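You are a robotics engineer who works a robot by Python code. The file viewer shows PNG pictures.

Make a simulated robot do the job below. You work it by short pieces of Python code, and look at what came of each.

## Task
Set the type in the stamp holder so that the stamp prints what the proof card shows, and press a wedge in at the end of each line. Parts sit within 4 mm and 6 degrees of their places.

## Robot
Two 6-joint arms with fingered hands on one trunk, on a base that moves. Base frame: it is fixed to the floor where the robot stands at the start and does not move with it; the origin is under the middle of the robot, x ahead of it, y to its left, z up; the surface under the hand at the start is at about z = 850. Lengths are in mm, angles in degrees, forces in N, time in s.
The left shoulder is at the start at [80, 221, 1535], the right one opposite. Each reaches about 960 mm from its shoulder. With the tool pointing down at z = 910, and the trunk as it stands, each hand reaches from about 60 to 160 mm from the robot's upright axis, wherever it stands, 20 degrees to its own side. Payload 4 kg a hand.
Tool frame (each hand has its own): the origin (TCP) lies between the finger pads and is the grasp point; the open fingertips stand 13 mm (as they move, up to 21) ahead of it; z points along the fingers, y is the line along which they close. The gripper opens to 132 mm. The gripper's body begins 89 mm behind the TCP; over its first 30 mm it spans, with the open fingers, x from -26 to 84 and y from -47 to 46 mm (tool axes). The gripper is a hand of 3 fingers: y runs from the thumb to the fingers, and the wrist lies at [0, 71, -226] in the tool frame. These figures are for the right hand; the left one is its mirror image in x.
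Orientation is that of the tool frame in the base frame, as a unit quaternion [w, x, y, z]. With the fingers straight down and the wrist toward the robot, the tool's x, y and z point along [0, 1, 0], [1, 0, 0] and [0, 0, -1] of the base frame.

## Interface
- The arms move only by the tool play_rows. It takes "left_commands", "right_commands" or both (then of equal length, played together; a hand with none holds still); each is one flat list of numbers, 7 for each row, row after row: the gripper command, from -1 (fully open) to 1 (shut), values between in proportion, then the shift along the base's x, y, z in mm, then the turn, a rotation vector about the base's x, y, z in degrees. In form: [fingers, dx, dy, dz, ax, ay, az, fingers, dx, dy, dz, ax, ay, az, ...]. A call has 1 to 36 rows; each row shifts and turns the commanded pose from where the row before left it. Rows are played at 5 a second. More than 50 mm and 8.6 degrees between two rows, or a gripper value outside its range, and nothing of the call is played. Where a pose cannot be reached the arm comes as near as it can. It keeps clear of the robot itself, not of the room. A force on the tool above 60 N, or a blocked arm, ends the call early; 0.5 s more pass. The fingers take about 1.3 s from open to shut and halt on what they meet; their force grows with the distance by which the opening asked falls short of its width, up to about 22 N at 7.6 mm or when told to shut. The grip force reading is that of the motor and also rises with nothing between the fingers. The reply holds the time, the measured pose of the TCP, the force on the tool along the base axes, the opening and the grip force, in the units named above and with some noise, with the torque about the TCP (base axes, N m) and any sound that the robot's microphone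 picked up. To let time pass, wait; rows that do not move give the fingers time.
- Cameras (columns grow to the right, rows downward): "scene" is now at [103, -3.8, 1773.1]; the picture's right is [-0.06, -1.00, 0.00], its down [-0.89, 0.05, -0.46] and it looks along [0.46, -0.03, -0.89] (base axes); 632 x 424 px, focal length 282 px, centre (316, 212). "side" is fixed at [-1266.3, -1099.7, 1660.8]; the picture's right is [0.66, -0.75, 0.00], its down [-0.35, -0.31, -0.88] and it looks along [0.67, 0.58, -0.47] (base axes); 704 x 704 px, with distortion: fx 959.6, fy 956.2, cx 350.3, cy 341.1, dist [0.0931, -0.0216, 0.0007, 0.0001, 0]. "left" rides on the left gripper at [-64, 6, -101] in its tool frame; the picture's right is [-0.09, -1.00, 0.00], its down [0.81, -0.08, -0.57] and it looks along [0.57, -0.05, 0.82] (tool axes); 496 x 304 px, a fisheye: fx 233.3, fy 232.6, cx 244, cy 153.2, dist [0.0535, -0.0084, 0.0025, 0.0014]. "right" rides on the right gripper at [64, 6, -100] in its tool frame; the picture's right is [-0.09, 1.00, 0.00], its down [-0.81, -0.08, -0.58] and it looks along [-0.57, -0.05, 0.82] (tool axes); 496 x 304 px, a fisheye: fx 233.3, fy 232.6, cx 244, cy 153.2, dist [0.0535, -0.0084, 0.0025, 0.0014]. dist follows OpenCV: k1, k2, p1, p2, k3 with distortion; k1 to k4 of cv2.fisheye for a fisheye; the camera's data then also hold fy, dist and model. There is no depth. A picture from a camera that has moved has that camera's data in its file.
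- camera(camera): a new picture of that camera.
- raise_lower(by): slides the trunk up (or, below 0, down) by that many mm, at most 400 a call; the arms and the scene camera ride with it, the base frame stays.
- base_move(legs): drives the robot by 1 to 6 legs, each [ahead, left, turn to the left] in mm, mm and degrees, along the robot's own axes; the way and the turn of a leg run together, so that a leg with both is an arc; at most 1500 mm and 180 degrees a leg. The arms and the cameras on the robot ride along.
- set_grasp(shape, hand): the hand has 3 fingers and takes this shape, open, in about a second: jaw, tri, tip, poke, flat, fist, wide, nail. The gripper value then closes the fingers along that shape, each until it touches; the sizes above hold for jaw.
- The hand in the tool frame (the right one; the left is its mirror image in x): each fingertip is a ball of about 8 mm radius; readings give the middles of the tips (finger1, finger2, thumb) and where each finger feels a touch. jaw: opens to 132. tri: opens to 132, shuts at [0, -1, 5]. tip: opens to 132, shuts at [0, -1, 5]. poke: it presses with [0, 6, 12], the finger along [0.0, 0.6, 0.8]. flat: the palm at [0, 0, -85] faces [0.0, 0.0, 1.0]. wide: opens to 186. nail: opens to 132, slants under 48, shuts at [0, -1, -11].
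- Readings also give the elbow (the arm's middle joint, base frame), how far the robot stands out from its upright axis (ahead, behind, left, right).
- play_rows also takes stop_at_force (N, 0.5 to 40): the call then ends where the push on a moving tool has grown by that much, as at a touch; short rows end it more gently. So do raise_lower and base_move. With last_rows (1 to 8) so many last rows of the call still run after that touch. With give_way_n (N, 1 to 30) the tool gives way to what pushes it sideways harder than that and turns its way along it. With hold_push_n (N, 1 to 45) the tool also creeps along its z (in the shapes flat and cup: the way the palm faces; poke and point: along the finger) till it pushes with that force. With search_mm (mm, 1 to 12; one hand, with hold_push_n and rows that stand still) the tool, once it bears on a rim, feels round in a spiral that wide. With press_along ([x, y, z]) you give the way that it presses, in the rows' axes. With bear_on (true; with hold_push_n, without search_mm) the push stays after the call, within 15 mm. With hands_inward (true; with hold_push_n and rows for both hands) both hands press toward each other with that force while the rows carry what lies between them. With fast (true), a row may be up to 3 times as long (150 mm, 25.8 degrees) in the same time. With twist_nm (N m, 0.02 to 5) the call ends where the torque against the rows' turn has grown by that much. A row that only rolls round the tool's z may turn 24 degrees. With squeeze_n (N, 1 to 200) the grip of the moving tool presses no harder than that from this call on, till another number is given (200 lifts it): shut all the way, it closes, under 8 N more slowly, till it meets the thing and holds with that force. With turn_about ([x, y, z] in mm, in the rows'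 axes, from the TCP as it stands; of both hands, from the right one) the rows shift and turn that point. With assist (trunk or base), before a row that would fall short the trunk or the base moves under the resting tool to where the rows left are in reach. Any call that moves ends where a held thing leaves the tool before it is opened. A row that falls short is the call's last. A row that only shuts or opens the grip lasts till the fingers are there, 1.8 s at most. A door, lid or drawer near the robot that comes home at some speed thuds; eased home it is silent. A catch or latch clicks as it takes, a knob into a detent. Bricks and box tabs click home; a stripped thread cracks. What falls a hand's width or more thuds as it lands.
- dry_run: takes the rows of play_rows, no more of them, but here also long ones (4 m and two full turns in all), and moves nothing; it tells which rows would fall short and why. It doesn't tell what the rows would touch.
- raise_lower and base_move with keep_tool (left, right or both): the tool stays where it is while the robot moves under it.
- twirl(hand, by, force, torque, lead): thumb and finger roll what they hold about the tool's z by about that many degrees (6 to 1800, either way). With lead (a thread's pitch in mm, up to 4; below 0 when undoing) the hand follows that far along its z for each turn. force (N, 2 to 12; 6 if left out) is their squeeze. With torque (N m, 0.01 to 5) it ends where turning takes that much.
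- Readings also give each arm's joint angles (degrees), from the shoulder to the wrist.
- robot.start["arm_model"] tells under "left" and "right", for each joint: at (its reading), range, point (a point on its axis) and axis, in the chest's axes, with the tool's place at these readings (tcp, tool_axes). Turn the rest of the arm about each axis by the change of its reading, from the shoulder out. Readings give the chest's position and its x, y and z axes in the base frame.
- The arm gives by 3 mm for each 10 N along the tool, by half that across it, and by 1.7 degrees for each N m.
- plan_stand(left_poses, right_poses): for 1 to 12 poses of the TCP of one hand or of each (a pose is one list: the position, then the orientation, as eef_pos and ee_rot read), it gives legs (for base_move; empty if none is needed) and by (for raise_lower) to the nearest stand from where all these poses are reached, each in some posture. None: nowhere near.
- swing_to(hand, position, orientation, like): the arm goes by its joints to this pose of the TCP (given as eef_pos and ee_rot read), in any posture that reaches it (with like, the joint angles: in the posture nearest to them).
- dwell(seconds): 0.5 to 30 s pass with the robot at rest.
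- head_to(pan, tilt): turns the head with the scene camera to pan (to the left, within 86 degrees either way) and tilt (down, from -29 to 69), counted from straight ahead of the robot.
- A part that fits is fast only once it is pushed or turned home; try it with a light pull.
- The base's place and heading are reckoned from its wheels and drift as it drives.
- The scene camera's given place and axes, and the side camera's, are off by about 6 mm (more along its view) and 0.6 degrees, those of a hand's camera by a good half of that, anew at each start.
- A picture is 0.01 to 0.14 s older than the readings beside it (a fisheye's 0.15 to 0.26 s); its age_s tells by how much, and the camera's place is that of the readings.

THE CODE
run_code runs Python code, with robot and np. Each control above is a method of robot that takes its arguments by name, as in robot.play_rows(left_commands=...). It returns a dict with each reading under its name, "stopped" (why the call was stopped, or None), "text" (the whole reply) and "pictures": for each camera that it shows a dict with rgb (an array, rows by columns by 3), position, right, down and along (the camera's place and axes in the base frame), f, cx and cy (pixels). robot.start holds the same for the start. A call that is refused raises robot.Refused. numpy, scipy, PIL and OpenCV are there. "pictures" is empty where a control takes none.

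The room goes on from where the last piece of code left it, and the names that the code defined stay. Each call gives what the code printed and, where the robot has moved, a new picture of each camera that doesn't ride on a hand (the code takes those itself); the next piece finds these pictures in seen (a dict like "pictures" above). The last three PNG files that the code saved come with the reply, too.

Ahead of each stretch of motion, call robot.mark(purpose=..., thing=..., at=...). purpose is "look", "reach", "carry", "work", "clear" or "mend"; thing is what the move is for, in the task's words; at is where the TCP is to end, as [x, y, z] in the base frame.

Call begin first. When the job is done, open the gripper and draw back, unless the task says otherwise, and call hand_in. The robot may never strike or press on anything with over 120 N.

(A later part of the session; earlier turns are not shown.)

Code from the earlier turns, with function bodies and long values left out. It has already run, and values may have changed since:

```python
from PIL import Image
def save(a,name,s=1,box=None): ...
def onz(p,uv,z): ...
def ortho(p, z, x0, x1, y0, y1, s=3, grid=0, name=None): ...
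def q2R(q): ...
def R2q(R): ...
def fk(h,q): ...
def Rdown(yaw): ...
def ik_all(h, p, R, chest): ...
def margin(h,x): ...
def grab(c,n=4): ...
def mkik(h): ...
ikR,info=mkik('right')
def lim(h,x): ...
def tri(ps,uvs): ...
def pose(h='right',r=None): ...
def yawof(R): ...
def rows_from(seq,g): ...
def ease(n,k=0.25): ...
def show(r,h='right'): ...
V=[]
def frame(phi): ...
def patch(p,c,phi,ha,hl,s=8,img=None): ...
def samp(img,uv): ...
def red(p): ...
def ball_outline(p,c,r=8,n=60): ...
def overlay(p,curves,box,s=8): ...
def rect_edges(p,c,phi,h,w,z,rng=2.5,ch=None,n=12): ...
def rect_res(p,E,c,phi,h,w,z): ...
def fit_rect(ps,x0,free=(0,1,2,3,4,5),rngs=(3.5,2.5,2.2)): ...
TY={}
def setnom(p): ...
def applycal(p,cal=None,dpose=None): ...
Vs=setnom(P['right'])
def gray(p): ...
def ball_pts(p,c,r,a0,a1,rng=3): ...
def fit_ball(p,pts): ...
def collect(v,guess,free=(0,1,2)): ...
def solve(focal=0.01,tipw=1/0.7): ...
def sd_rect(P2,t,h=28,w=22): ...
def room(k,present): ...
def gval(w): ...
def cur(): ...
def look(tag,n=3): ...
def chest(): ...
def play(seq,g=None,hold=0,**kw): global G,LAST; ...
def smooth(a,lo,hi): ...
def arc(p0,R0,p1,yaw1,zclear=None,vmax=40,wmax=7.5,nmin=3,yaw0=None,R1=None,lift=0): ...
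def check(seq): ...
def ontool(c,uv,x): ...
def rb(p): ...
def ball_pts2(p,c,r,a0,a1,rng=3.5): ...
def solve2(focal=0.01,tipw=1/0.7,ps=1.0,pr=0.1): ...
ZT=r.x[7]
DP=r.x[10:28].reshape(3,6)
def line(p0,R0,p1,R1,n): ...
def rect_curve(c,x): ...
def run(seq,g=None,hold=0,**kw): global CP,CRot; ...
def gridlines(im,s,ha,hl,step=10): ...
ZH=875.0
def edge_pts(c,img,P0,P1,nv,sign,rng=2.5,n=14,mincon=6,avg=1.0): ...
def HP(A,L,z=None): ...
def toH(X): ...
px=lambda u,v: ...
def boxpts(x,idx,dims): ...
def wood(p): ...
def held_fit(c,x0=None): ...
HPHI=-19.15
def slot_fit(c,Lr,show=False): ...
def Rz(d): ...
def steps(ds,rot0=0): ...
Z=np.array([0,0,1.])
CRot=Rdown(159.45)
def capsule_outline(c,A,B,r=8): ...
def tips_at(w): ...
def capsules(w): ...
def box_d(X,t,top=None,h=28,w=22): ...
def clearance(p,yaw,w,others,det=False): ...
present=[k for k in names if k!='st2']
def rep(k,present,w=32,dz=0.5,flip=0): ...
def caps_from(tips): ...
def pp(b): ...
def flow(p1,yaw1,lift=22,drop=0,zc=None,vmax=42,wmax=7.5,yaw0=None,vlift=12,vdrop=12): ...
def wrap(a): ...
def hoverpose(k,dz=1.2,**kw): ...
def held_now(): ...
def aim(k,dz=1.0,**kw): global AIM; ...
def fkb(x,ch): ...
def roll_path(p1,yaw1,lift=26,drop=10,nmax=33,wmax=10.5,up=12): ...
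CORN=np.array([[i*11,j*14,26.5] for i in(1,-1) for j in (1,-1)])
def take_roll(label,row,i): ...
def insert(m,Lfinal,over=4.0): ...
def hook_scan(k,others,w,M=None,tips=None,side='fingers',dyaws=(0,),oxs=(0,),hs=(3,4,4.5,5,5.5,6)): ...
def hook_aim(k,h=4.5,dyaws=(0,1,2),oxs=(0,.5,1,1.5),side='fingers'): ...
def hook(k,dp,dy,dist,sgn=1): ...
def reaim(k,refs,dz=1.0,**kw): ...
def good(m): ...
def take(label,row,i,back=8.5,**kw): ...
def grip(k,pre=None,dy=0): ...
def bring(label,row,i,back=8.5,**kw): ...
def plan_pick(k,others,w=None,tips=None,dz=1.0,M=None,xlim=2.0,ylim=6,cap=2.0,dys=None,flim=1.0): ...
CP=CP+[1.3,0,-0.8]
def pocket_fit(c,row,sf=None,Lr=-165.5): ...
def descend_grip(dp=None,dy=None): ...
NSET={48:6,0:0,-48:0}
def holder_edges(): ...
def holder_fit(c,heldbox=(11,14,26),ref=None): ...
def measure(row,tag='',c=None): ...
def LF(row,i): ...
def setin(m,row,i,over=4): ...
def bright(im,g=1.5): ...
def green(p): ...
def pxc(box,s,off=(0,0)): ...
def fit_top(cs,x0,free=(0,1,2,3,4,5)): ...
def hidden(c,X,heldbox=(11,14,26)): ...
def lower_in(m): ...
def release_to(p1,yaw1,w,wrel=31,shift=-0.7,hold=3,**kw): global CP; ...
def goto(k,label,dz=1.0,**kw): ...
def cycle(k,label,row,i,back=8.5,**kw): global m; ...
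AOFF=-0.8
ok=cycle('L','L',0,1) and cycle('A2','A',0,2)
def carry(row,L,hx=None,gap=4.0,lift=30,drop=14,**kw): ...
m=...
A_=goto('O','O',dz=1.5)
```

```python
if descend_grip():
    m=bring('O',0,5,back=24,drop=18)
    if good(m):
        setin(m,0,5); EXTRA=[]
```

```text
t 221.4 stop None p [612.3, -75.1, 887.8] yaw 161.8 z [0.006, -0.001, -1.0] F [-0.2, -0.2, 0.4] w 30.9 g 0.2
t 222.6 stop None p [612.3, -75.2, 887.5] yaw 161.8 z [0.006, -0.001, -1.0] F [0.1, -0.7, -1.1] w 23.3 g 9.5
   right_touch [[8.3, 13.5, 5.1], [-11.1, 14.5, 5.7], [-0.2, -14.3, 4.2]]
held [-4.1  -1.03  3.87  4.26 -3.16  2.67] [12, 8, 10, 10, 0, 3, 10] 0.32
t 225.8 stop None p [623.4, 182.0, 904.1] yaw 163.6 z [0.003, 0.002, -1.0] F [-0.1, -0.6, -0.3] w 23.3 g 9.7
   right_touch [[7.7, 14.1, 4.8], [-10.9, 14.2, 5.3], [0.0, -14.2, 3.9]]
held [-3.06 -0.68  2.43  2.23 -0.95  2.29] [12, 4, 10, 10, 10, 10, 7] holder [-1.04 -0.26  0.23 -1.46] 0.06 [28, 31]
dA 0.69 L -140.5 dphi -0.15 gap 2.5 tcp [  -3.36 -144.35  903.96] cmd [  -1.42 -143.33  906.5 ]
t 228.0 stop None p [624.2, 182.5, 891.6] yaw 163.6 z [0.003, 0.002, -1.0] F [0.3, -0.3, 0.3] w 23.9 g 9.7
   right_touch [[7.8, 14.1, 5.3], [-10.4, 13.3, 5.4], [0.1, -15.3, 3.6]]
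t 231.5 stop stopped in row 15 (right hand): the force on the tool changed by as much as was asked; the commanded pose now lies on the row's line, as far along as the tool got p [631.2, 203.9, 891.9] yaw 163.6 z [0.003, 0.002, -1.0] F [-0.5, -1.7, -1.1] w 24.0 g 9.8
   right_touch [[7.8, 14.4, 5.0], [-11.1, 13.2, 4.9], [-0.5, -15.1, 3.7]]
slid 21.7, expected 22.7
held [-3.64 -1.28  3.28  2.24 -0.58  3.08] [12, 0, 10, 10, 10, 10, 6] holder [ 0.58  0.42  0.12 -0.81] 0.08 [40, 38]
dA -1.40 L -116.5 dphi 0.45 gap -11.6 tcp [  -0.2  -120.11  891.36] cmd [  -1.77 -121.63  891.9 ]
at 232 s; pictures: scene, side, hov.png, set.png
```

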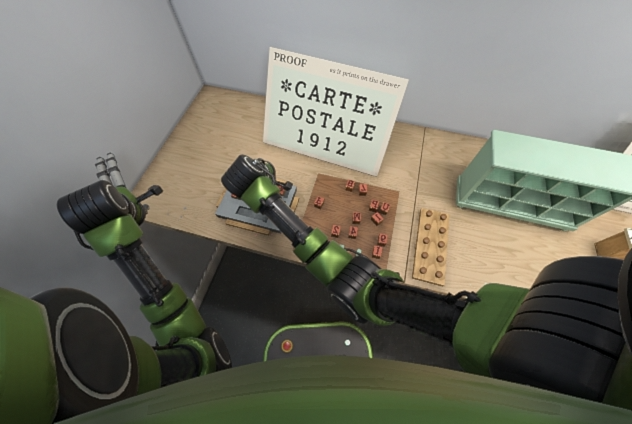

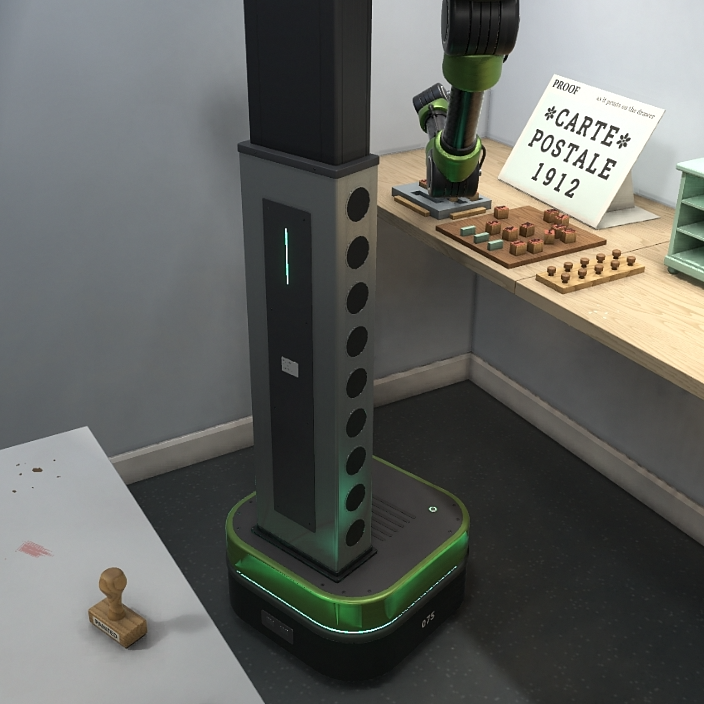

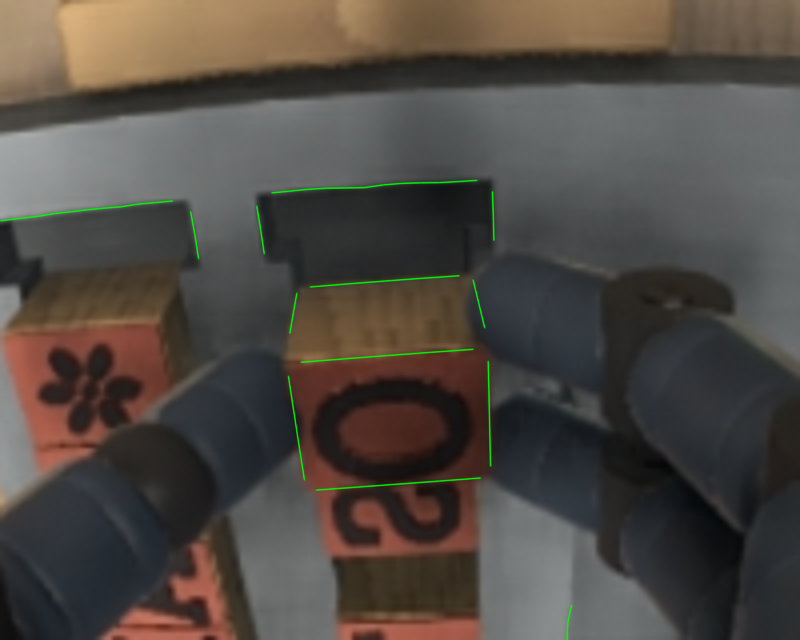

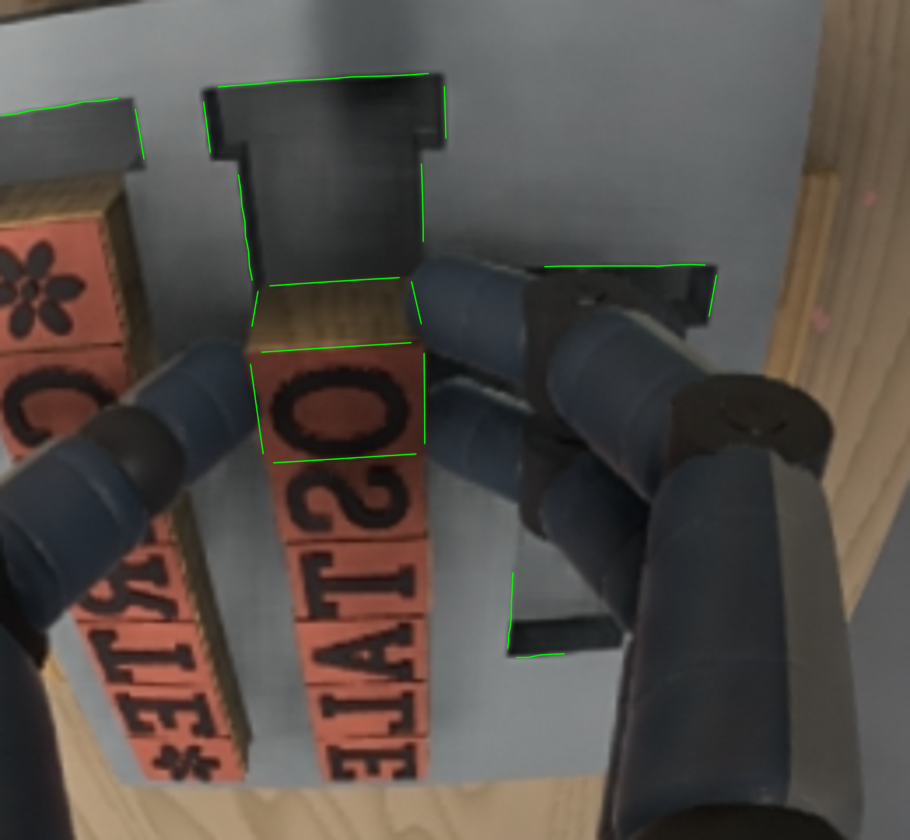

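```python
ZT=886.3
for k in TY: TY[k][5]=ZT
ok=cycle('n2','2',-48,0,back=8,dz=1.2); print(ok)
for b in hook_scan('n1b',present,34,dyaws=(0,),oxs=(0,),hs=(3,4,4.5,5,5.5),side='thumb'): print(pp(b))
for d in (8,10,12,14):
    M=dict(TY); M['n1b']=TY['n1b']-np.r_[frame(TY['n1b'][2])[0][:2]*d,0,0,0,0]; print(d,pp(plan_pick('n1b',present,M=M,w=34,ylim=0,dz=1.2)))
```

```text
{'sc': 2.1, 'w': 34.0, 'dyaw': 0.0, 'ox': 0.0, 'oy': 0.0, 'own': 3.1, 'oth': 24.3, 'p': array([524.25,  11.33, 887.5 ]), 'yaw': 163.5}
t 234.9 stop None p [523.0, 11.1, 906.4] yaw 163.6 z [0.003, 0.002, -1.0] F [0.0, 0.0, -0.5] w 33.9 g 0.0
n2 seen-map [-0.25 -0.53 -0.07] [12, 12, 12, 12] 0.11 nbrs [('n4', [-0.0, -0.4, -0.2])]
{'sc': 2.1, 'w': None, 'dyaw': 0.0, 'ox': 0.0, 'oy': 0.0, 'own': 3.3, 'oth': 24.9, 'p': array([524.19,  10.74, 887.5 ]), 'yaw': 163.5} dp [  0.52  -1.89 -19.52] dyaw -0.1 tips [[11.8, 25.1, 5.2], [-12.4, 25.0, 5.7], [0.3, -26.2, 4.3]] cam-cmd [-0.58  1.31 -0.7 ]
t 236.4 stop None p [523.9, 10.2, 888.9] yaw 163.6 z [0.002, 0.001, -1.0] F [0.1, -0.4, -0.4] w 33.9 g 0.0
t 237.8 stop None p [523.6, 9.9, 888.5] yaw 163.6 z [0.003, 0.002, -1.0] F [-0.5, 0.4, -0.1] w 25.3 g 10.0
   right_touch [[9.8, 14.5, 5.3], [-11.9, 12.9, 4.8], [-0.4, -14.2, 4.0]]
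held [-1.26 -0.86  2.04  0.55 -1.19  1.31] [12, 12, 10, 10, 0, 1, 9] 0.12
t 241.3 stop None p [610.2, 287.2, 907.5] yaw 162.3 z [-0.003, 0.0, -1.0] F [0.3, -0.2, -0.2] w 24.9 g 9.6
   right_touch [[10.4, 14.2, 5.0], [-10.9, 12.8, 4.8], [0.4, -13.9, 3.9]]
held [-0.91 -1.    1.91  0.89 -1.42  1.71] [12, 12, 10, 10, 10, 10, 10] holder [-0.28 -0.    0.32 -1.67] 0.06 [46, 0]
dA -1.47 L -47.3 dphi 0.40 gap 5.0 tcp [-48.19 -48.89 905.76] cmd [-49.48 -49.58 906.5 ]
t 243.1 stop None p [607.9, 286.2, 891.8] yaw 162.4 z [-0.003, 0.0, -1.0] F [0.3, -0.3, -0.1] w 24.9 g 9.8
   right_touch [[9.9, 14.1, 5.8], [-11.5, 12.8, 4.7], [0.5, -15.3, 3.5]]
t 245.0 stop stopped in row 7 (right hand): the force on the tool changed by as much as was asked; the commanded pose now lies on the row's line, as far along as the tool got p [610.4, 293.1, 890.1] yaw 162.4 z [-0.003, 0.0, -1.0] F [0.0, -1.9, 0.3] w 24.9 g 9.7
   right_touch [[9.1, 14.4, 4.8], [-10.8, 13.4, 5.0], [0.3, -14.2, 4.1]]
slid 5.4, expected 6.5
held [-0.83 -1.14  1.7   1.03 -0.29  1.22] [12, 12, 10, 10, 9, 9, 10] holder [-2.81  0.    0.26 -1.65] 0.05 [45, 0]
dA -0.16 L -42.1 dphi -0.23 gap -10.8 tcp [-52.17 -43.04 889.79] cmd [-50.68 -44.19 890.1 ]
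True
{'h': 3.0, 'sc': -1.2, 'dyaw': 0.0, 'ox': 0.0, 'oy': 6.1, 'own': -1.2, 'oth': -1.2, 'p': array([448.48, -97.18, 893.2 ]), 'yaw': 162.1}
{'h': 4.0, 'sc': -0.7, 'dyaw': 0.0, 'ox': 0.0, 'oy': 6.1, 'own': -0.7, 'oth': -0.7, 'p': array([448.48, -97.18, 894.2 ]), 'yaw': 162.1}
{'h': 4.5, 'sc': -0.4, 'dyaw': 0.0, 'ox': 0.0, 'oy': 6.1, 'own': -0.4, 'oth': -0.4, 'p': array([448.48, -97.18, 894.7 ]), 'yaw': 162.1}
{'h': 5.0, 'sc': -0.1, 'dyaw': 0.0, 'ox': 0.0, 'oy': 6.1, 'own': -0.1, 'oth': -0.1, 'p': array([448.48, -97.18, 895.2 ]), 'yaw': 162.1}
{'h': 5.5, 'sc': 0.2, 'dyaw': 0.0, 'ox': 0.0, 'oy': 6.1, 'own': 0.2, 'oth': 0.2, 'p': array([448.48, -97.18, 895.7 ]), 'yaw': 162.1}
8 {'sc': 0.7, 'w': 34.0, 'dyaw': 0.0, 'ox': 0.0, 'oy': 2.2, 'own': 0.9, 'oth': 0.8, 'p': array([443.53, -95.58, 887.5 ]), 'yaw': 162.1}
10 {'sc': 1.8, 'w': 34.0, 'dyaw': 0.0, 'ox': 0.0, 'oy': 1.4, 'own': 1.7, 'oth': 1.8, 'p': array([442.46, -95.24, 887.5 ]), 'yaw': 162.1}
12 {'sc': 2.1, 'w': 34.0, 'dyaw': 0.0, 'ox': 0.0, 'oy': 1.1, 'own': 2.0, 'oth': 3.3, 'p': array([440.8, -94.7, 887.5]), 'yaw': 162.1}
14 {'sc': 2.1, 'w': 34.0, 'dyaw': 0.0, 'ox': 0.0, 'oy': 0.0, 'own': 3.1, 'oth': 4.1, 'p': array([439.96, -94.44, 887.5 ]), 'yaw': 162.1}
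at 245 s; pictures: scene, side, aim.png, hov.png, set.png
```

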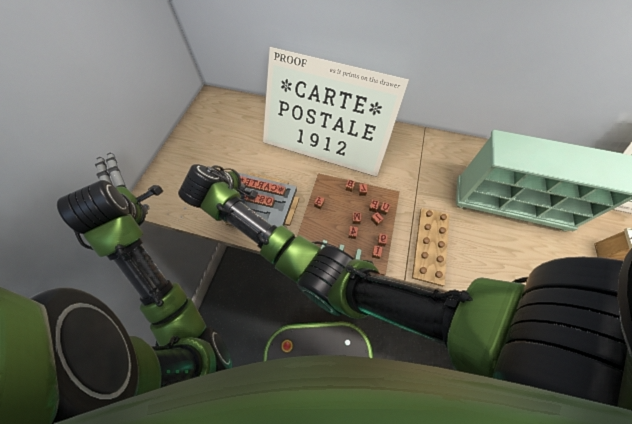

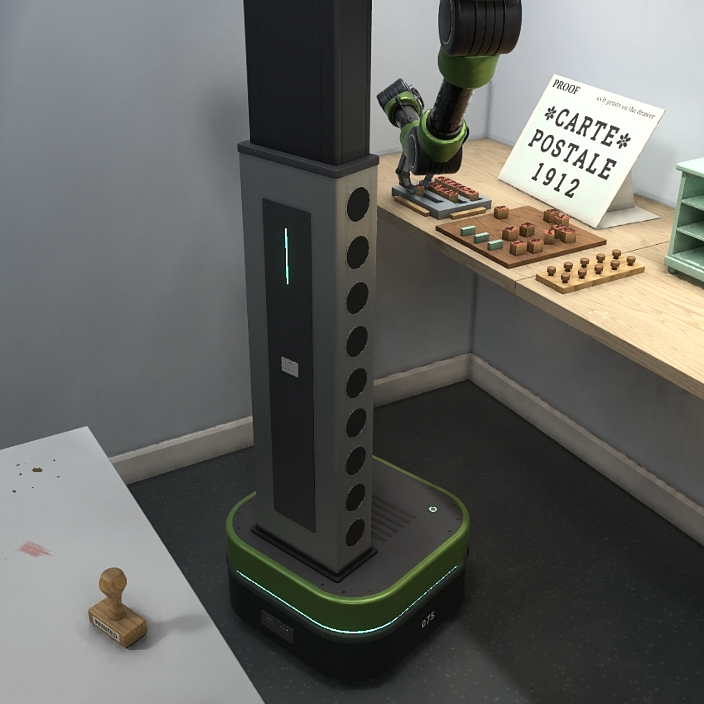

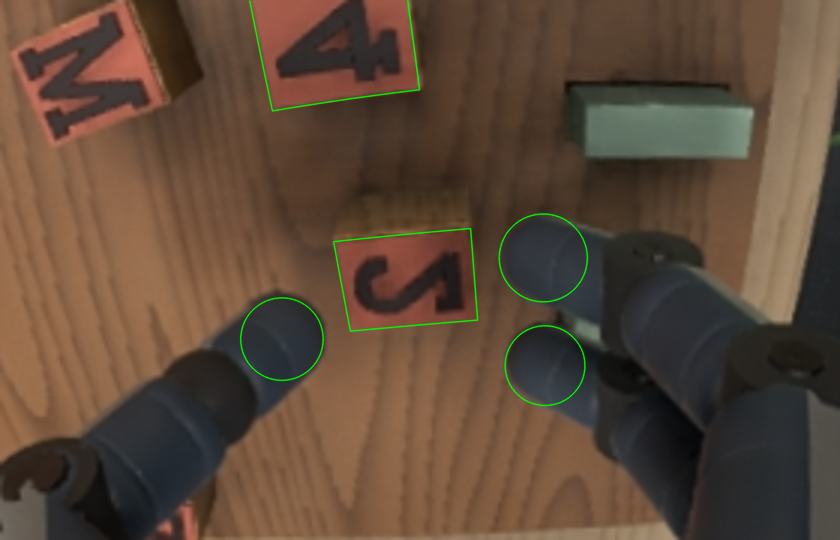

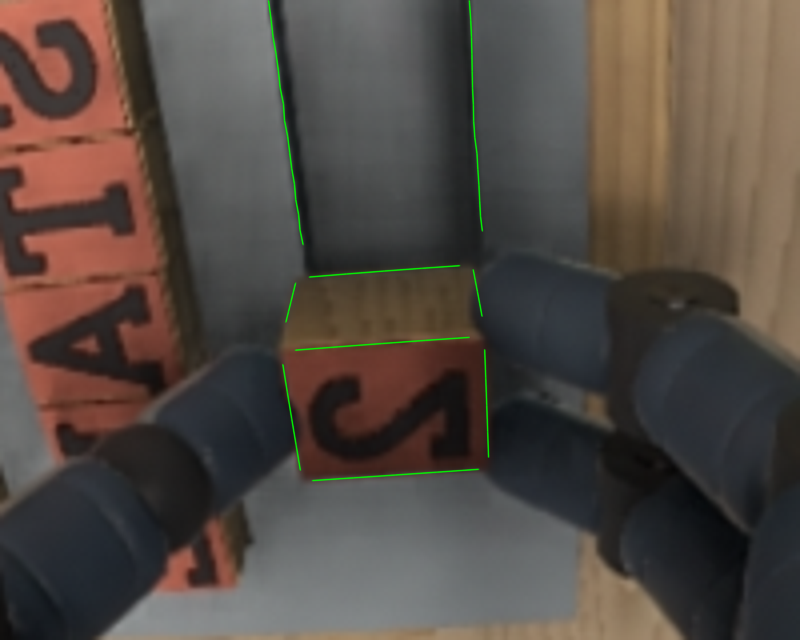

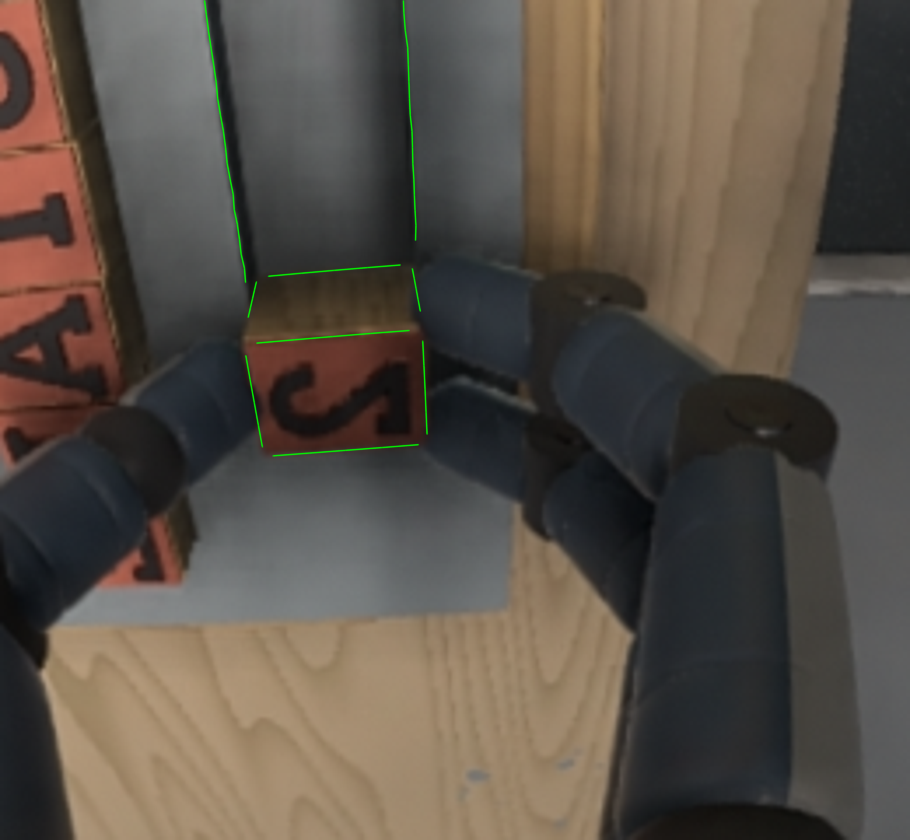

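```python
b=hook_scan('n1b',present,34,dyaws=(0,),oxs=(0,),hs=(5.3,),side='thumb')[0]
robot.mark(purpose='reach',thing='type 1',at=[442,-95,888])
release_to(np.r_[b['p'][:2],ZT+21],b['yaw'],34)
A_=aim('n1b',dz=1.2)
b,dp,dy=hook_aim('n1b',h=5.3,dyaws=(0,),oxs=(0,),side='thumb')
```

```text
t 249.6 stop None p [449.0, -96.3, 909.4] yaw 162.5 z [-0.0, -0.003, -1.0] F [0.1, 0.1, 0.3] w 33.5 g 0.1
n1b seen-map [ 1.07 -1.21 -0.5 ] [12, 12, 12, 12] 0.1 nbrs [('n9', [0.1, -0.2, -0.2])]
{'sc': -5.0, 'w': None, 'dyaw': 6.0, 'ox': -2.5, 'oy': 2.5, 'own': 0.5, 'oth': -4.2, 'p': array([452.69, -97.15, 887.5 ]), 'yaw': 167.6} dp [  2.88  -2.25 -20.71] dyaw 5.2 tips [[11.2, 25.8, 5.4], [-12.7, 25.1, 5.8], [0.2, -26.2, 4.1]] cam-cmd [1.33 2.28 2.26]
hook {'h': 5.3, 'sc': 0.1, 'dyaw': 0.0, 'ox': 0.0, 'oy': 6.0, 'own': 0.2, 'oth': 0.1, 'p': array([449.69, -98.38, 895.76]), 'yaw': 161.6} [ -0.12  -3.48 -12.45] -0.7990217885397044
at 250 s; pictures: scene, side, aim.png
```

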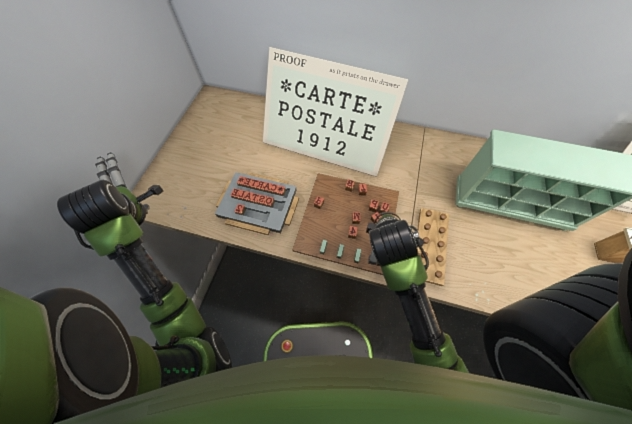

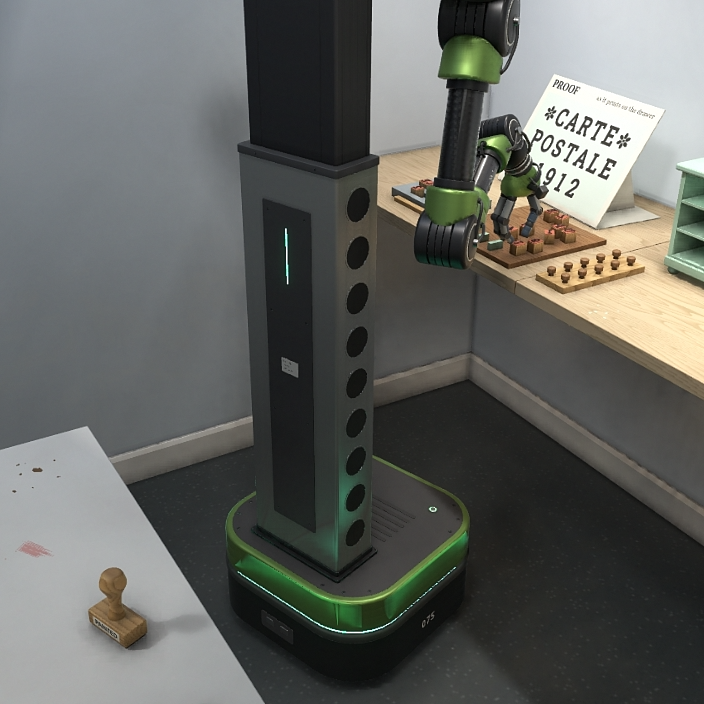

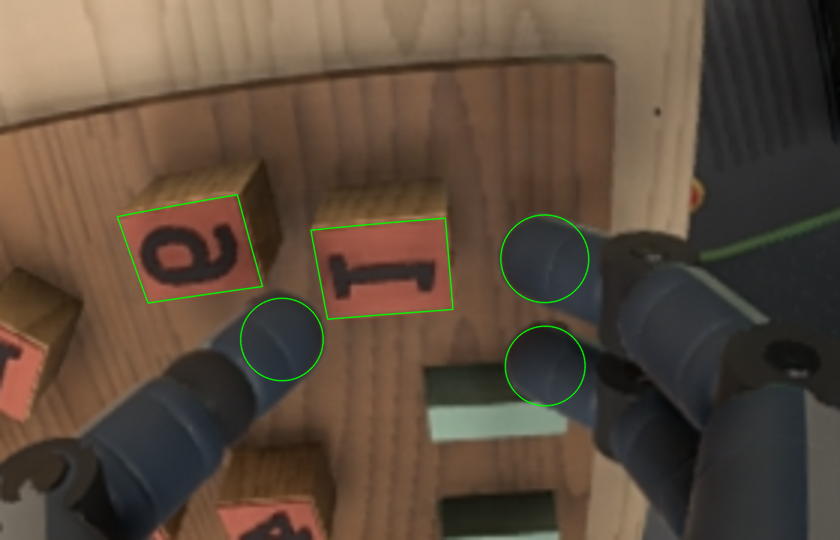

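```python
u=-frame(AIM['x'][2])[0]; z0=CP[2]
r=run(steps([np.r_[dp[:2],-2],-Z*4,-Z*3.3,-Z*1.8,-Z*1.2,-Z*.7],dy),stop_at_force=2)
print('down',z0-CP[2])
r=run(steps([u*2+Z*(0.2 if r['stopped'] else 0)]+[u*2.7]*4),hold=2,stop_at_force=4)
TY['n1b']=AIM['x']+np.r_[u[:2]*12,0,0,0,0]
A_=aim('n1b',ylim=3,dz=1.2); b=reaim('n1b',['n9'],ylim=3,dz=1.2)
if min(b['own'],b['oth'])>0.8 and abs(AIM['dy'])<15 and descend_grip():
    m=bring('1',-48,1,back=8)
    if good(m): setin(m,-48,1)
```

```text
t 251.1 stop None p [450.3, -100.5, 896.0] yaw 161.6 z [-0.003, -0.007, -1.0] F [-0.1, 0.2, -0.4] w 33.5 g 0.0
down 13.0
t 252.6 stop None p [436.4, -97.2, 895.2] yaw 161.6 z [-0.002, -0.004, -1.0] F [-0.3, 0.2, -0.5] w 33.5 g 0.1
n1b seen-map [-2.31 -0.78 -2.52] [12, 12, 12, 12] 0.14 nbrs []
{'sc': 2.0, 'w': None, 'dyaw': 0.0, 'ox': 0.0, 'oy': 1.4, 'own': 2.0, 'oth': 2.1, 'p': array([439.66, -96.5 , 887.5 ]), 'yaw': 159.1} dp [ 3.26  0.06 -7.11] dyaw -2.6 tips [[11.2, 25.8, 5.4], [-12.7, 25.1, 5.8], [0.2, -26.2, 4.1]] cam-cmd [0.18 0.07 0.78]
n9 [ 2.41 -2.77 -1.73] 0.06
{'sc': 2.1, 'w': None, 'dyaw': 0.0, 'ox': 0.0, 'oy': 0.0, 'own': 3.4, 'oth': 5.3, 'p': array([440.94, -96.99, 887.5 ]), 'yaw': 159.1} [ 4.54 -0.43 -7.11] -2.589858122671046
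t 254.1 stop None p [439.9, -97.8, 888.3] yaw 159.2 z [-0.001, -0.006, -1.0] F [0.0, 0.6, -0.2] w 33.5 g 0.0
t 255.3 stop None p [439.9, -97.8, 888.2] yaw 159.2 z [-0.001, -0.006, -1.0] F [0.6, -0.3, 0.3] w 25.3 g 10.9
   right_touch [[10.6, 13.2, 5.0], [-9.5, 14.1, 5.3], [0.2, -14.0, 3.0]]
held [ 0.32 -1.38  1.2  -0.94 -1.57 -0.81] [12, 12, 10, 10, 0, 2, 9] 0.12
t 259.4 stop None p [604.3, 269.1, 906.9] yaw 160.6 z [-0.003, 0.0, -1.0] F [-0.1, -0.6, 0.5] w 24.4 g 10.4
   right_touch [[11.1, 13.6, 4.6], [-10.0, 13.2, 5.4], [-0.7, -15.3, 3.9]]
held [ 0.49 -1.67  1.53 -0.17 -1.29 -0.42] [12, 9, 10, 10, 10, 10, 10] holder [-1.29 -0.07  0.17 -0.56] 0.05 [51, 15]
dA -1.66 L -67.4 dphi -0.13 gap 6.3 tcp [-49.19 -67.56 907.72] cmd [-49.5 -70.6 906.5]
t 261.2 stop None p [600.9, 269.4, 890.1] yaw 160.6 z [-0.003, 0.0, -1.0] F [1.5, 0.4, 1.1] w 24.3 g 9.7
   right_touch [[10.6, 13.1, 5.1], [-9.8, 13.4, 4.5], [-0.3, -14.8, 4.1]]
t 263.1 stop stopped in row 7 (right hand): the force on the tool changed by as much as was asked; the commanded pose now lies on the row's line, as far along as the tool got p [603.7, 275.2, 890.7] yaw 160.6 z [-0.003, -0.002, -1.0] F [0.8, -0.6, 0.0] w 25.2 g 9.8
   right_touch [[10.5, 13.0, 4.7], [-9.7, 12.9, 5.2], [-0.1, -14.9, 2.8]]
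slid 7.3, expected 4.6
held [ 0.39 -1.38  1.35  1.35 -0.18 -0.88] [12, 0, 10, 10, 10, 10, 9] holder [-1.55  0.95  0.17 -0.75] 0.06 [46, 9]
dA -0.15 L -63.5 dphi -0.61 gap -11.4 tcp [-51.35 -62.22 889.7 ] cmd [-51.13 -63.3  890.7 ]
at 263 s; pictures: scene, side, aim.png, hov.png, set.png
```

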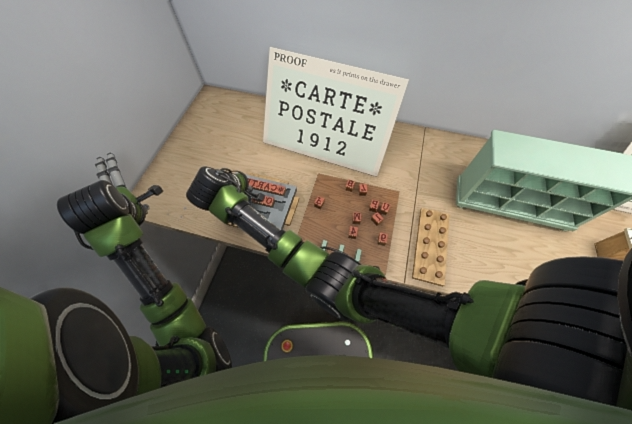

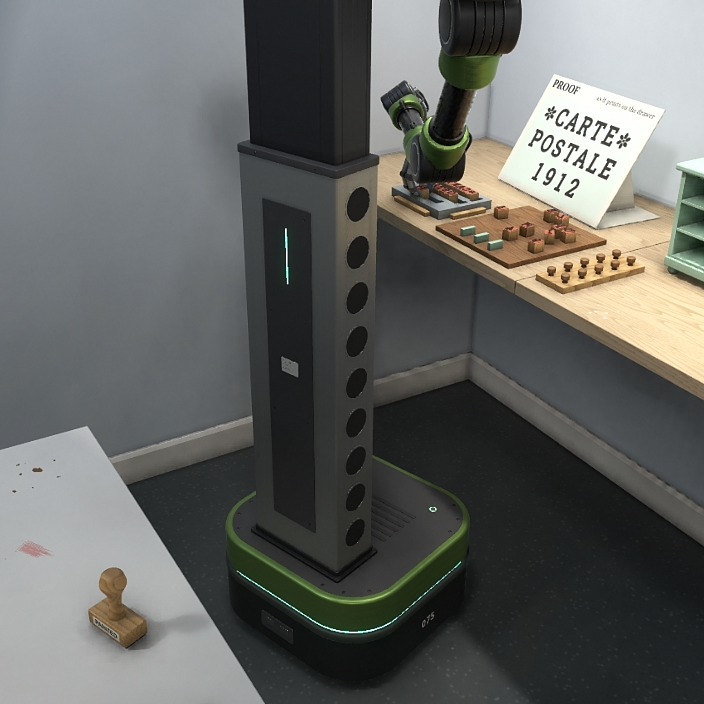

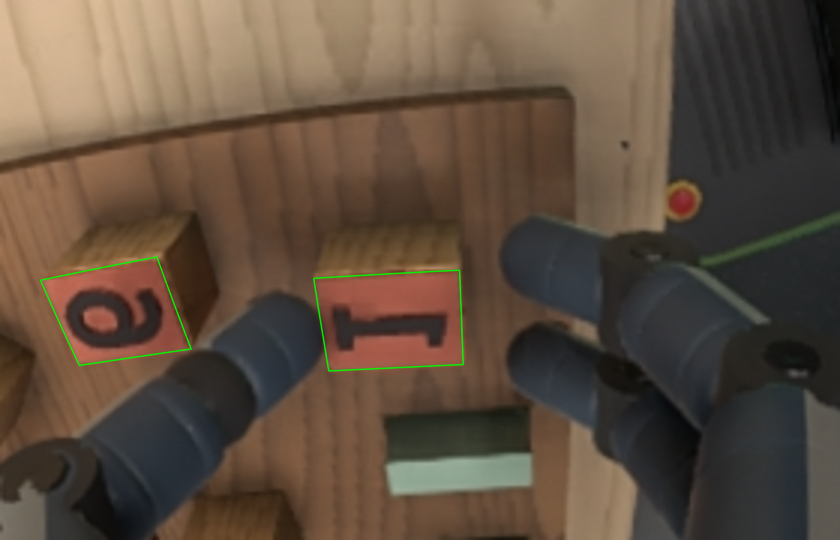

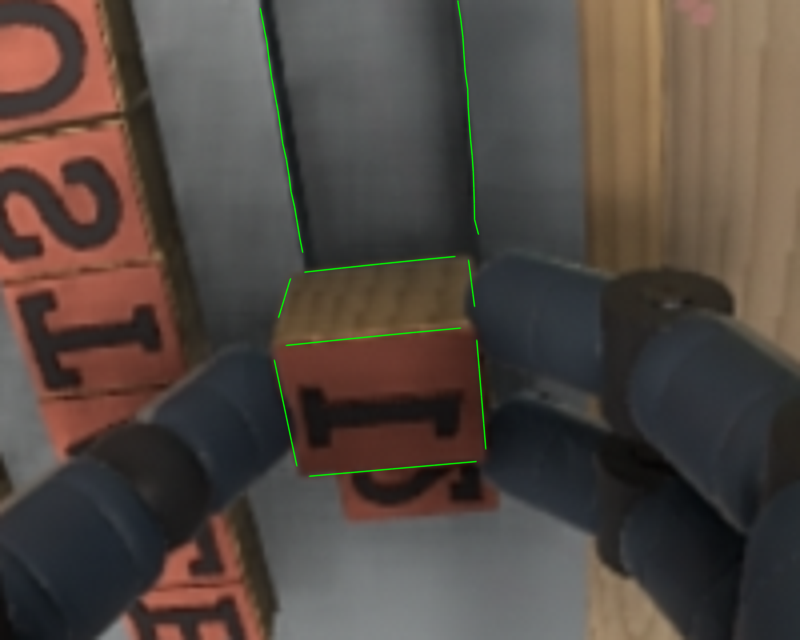

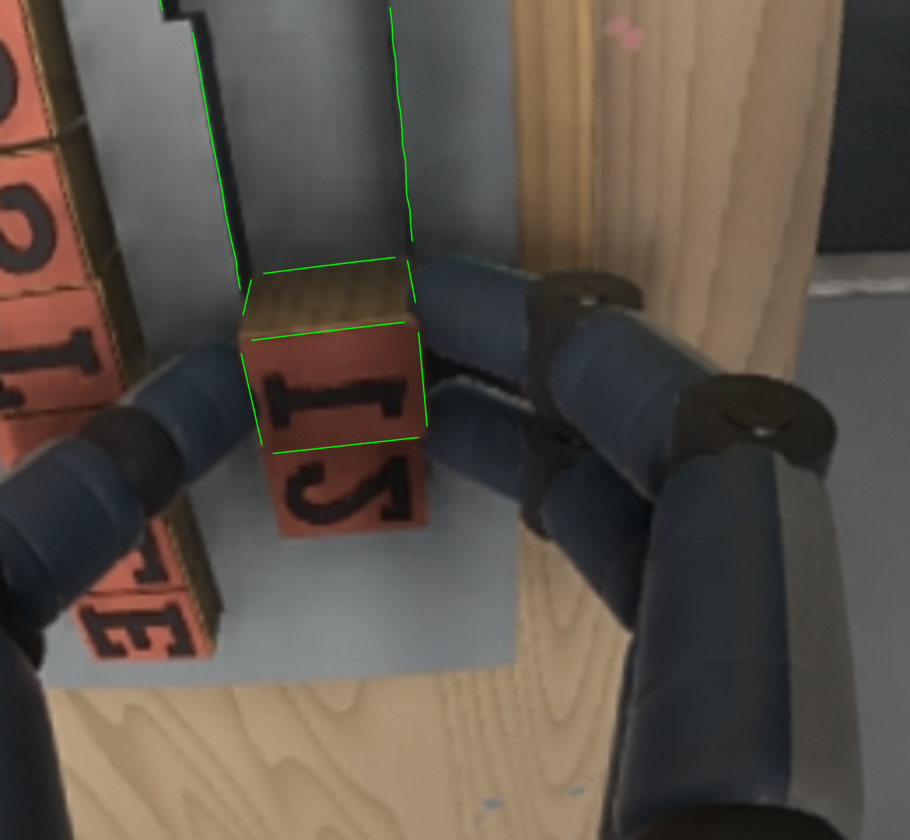

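```python
hs=[v for v in V if v['tag']=='hover n1b']
tiles=[]
for v,g in ((hs[0],[454.5,-100.3,-18.4]),(hs[1],[441.9,-97.3,-21])):
    c=applycal(v); x,Es,e=fit_rect([c],[*g,27.7,21.5,ZT],free=(0,1,2),rngs=(4,2.5,2)); tiles.append(patch(c,(x[0],x[1],ZT),x[2],16,13,9))
c=applycal(Vs,None,DP[0]); x,Es,e=fit_rect([c],[453.5,-99.5,-18,27.7,21.5,ZT],free=(0,1,2),rngs=(4,2.5,2)); tiles.append(patch(c,(x[0],x[1],ZT),x[2],16,13,9))
c=applycal(V[1],None,DP[2]); x,Es,e=fit_rect([c],[453.5,-99.5,-18,27.7,21.5,ZT],free=(0,1,2),rngs=(4,2.5,2)); tiles.append(patch(c,(x[0],x[1],ZT),x[2],16,13,9))
t2=[]
for c in (applycal([v for v in V if v['tag']=='hover S'][0]),applycal(V[0],None,DP[1]),applycal(Vs,None,DP[0]),applycal(V[1],None,DP[2])):
    x,Es,e=fit_rect([c],TY['n1a'],free=(0,1,2),rngs=(4,2.5,2)); t2.append(patch(c,(x[0],x[1],ZT),x[2],16,13,9))
Image.fromarray(bright(np.vstack([np.hstack(tiles),np.hstack(t2)]),1.3)).save('a.png')
save(V[0]['rgb'],'b.png',10,(100,140,170,220))
```

```text
at 263 s; pictures: a.png, b.png
```

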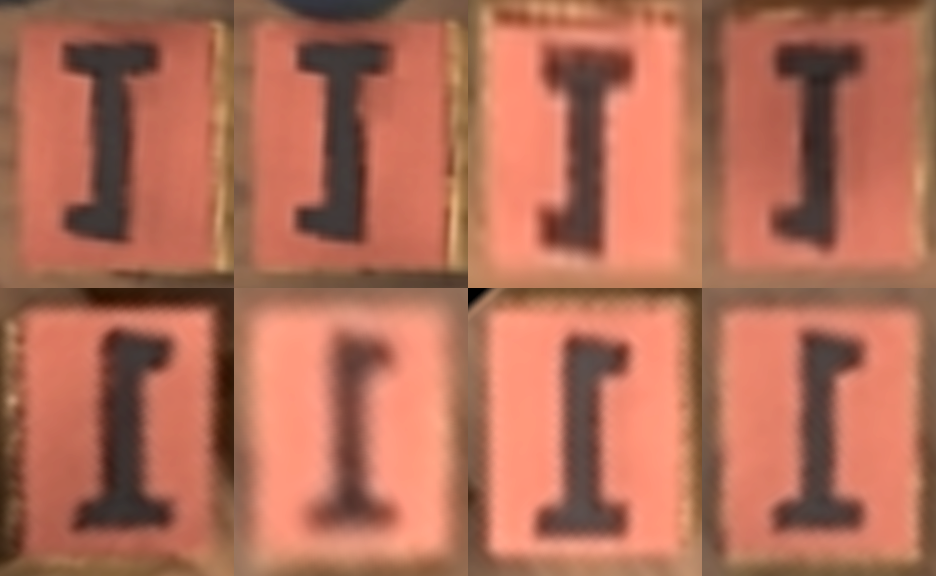

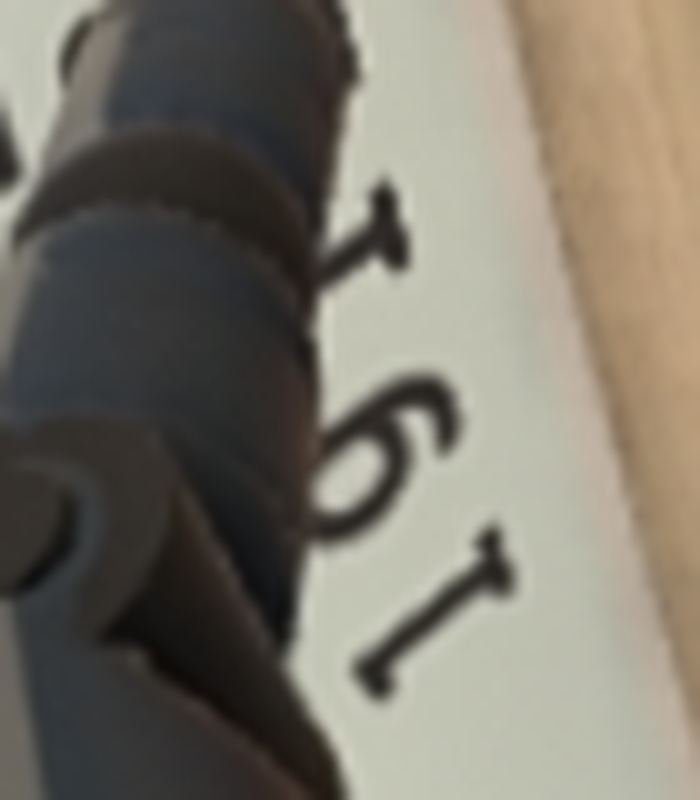

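```python
spot=np.array([680,20.])
for Y in (-90,-85,-80,-75,-70,-65,-60):
    print(Y,[lim('right',ikR(np.r_[spot,z],Rdown(y),chest()+[0,0,3])) for y in (Y,Y+180) for z in (888,908,922)])
hx=measure(-48)['h']['x']
Y=-75
CP0=CP.copy(); CP=CP-frame(HPHI)[1]*2.5
seq=roll_path(np.r_[spot,893],Y,lift=32,drop=28,nmax=33,up=12); CP=CP0
seq=[(CP0,CRot)]+seq
rw=np.array(rows_from(seq,1)).reshape(-1,7); print(len(rw),np.linalg.norm(rw[:,1:4],axis=1).max(),np.linalg.norm(rw[:,4:],axis=1).max(),check(seq))
print(np.round([(p+CORN@R.T)[:,2].min() for p,R in seq])); print(np.round([733+(p[2]-850)*.49-p[:2]@[.92,-.39] for p,R in seq]))
print(robot.dry_run(right_commands=rows_from(seq,1))['text'])
```

```text
-90 ['J6:19', 'J6:16', 'J6:15', 'J6:-0', 'J6:-3', 'J6:-4']
-85 ['J6:16', 'J6:14', 'J6:12', 'J6:2', 'J6:0', 'J6:-1']
-80 ['J6:13', 'J6:11', 'J6:9', 'J6:5', 'J6:3', 'J6:1']
-75 ['J6:10', 'J6:8', 'J6:7', 'J6:8', 'J6:5', 'J6:4']
-70 ['J6:8', 'J6:5', 'J6:4', 'J6:10', 'J6:8', 'J6:7']
-65 ['J6:5', 'J6:3', 'J6:1', 'J6:13', 'J6:11', 'J6:9']
-60 ['J6:2', 'J6:0', 'J6:-1', 'J6:16', 'J6:14', 'J6:12']
held [ 0.38 -1.4   1.35  1.45 -0.2  -0.6 ] [12, 0, 10, 10, 10, 10, 9] holder [-1.59  0.95  0.21 -0.77] 0.07 [44, 9]
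dA -0.26 L -63.5 dphi -0.29 gap -11.4 tcp [-51.35 -62.22 889.7 ] cmd [-51.13 -63.3  890.7 ]
joints [ -50.54   30.46   75.74  -36.92  -90.43 -115.76] [  -9.77   24.62   84.87   42.42 -108.26   99.17]
32 20.413264160473872 10.227017653763927 (np.float64(6.709752679447476), 'J6:7')
[864. 864. 869. 881. 892. 898. 897. 897. 899. 902. 906. 910. 915. 920. 924. 927. 929. 930. 928. 925. 921. 917. 912. 907. 903. 899. 897. 896. 896. 895. 883. 871. 866.]
[305. 305. 307. 313. 319. 321. 317. 312. 306. 297. 288. 276. 263. 249. 234. 219. 203. 187. 172. 158. 146. 135. 128. 122. 120. 121. 125. 132. 141. 150. 144. 139. 136.]
every row is in reach
right fingertips at the last pose, as now bent (base frame): [[696.0, 3.0, 887.0], [673.0, -3.0, 887.0], [674.0, 39.0, 889.0]]
at 263 s; pictures: scene, side
```

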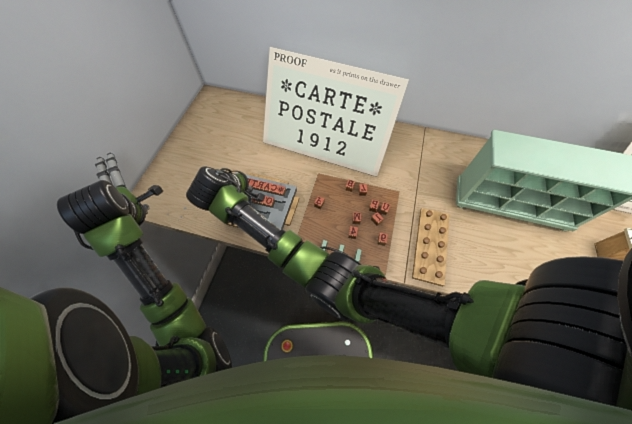

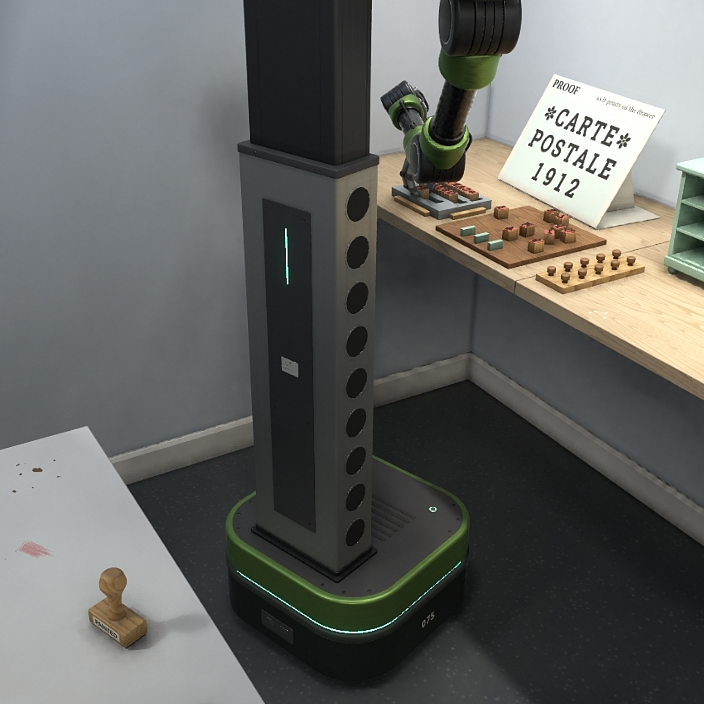

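```python
Y=-73
CP0=CP.copy(); CP=CP-frame(HPHI)[1]*2.5
seq=roll_path(np.r_[spot,894],Y,lift=36,drop=31,nmax=34,up=12); CP=CP0
seq=[(CP0,CRot)]+seq; print(len(seq),check(seq),np.round([(p+CORN@R.T)[:,2].min() for p,R in seq]))
robot.mark(purpose='mend',thing='type 1 (upside down) back to the tray, turned',at=[680,20,888])
r=run(seq,fast=True); NSET[-48]=1
if not r['stopped']:
    r=run(steps([-Z*2,-Z*1.8,-Z*1.3,-Z*1,-Z*1,-Z*1,-Z*1]),stop_at_force=2.5)
    c=look('put n1b'); h=held_fit(c); print(h['x'],h['top'],h['phi'])
    save(c['rgb'],'a.png',2.5)
```

```text
joints [ -50.54   30.59   76.21  -36.92  -90.91 -116.12] [  -9.8    25.15   84.72   42.71 -109.79   97.99]
33 (np.float64(5.1671656015167144), 'J6:5') [864. 864. 869. 881. 893. 902. 901. 901. 902. 905. 909. 913. 918. 922. 926. 930. 932. 933. 931. 928. 924. 920. 915. 910. 906. 903. 900. 900. 901. 896. 884. 872. 868.]
t 270.3 stop None p [680.5, 18.6, 891.4] yaw -73.2 z [-0.007, 0.005, -1.0] F [0.2, -0.5, -0.8] w 24.9 g 10.2
   right_touch [[11.4, 13.0, 5.4], [-10.3, 14.2, 4.7], [-0.2, -14.6, 3.3]]
t 272.3 stop stopped in row 7 (right hand): the force on the tool changed by as much as was asked; the commanded pose now lies on the row's line, as far along as the tool got p [680.5, 17.7, 886.4] yaw -73.2 z [-0.007, 0.005, -1.0] F [0.0, 0.9, 1.1] w 24.9 g 10.1
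   right_touch [[10.5, 12.2, 5.3], [-10.0, 13.6, 4.8], [-0.4, -15.0, 3.8]]
[ 0.39 -1.49  1.83 -0.37 -0.43 -1.16] [680.43  19.43 886.09] 108.02687105217848
at 272 s; pictures: scene, side, a.png
```

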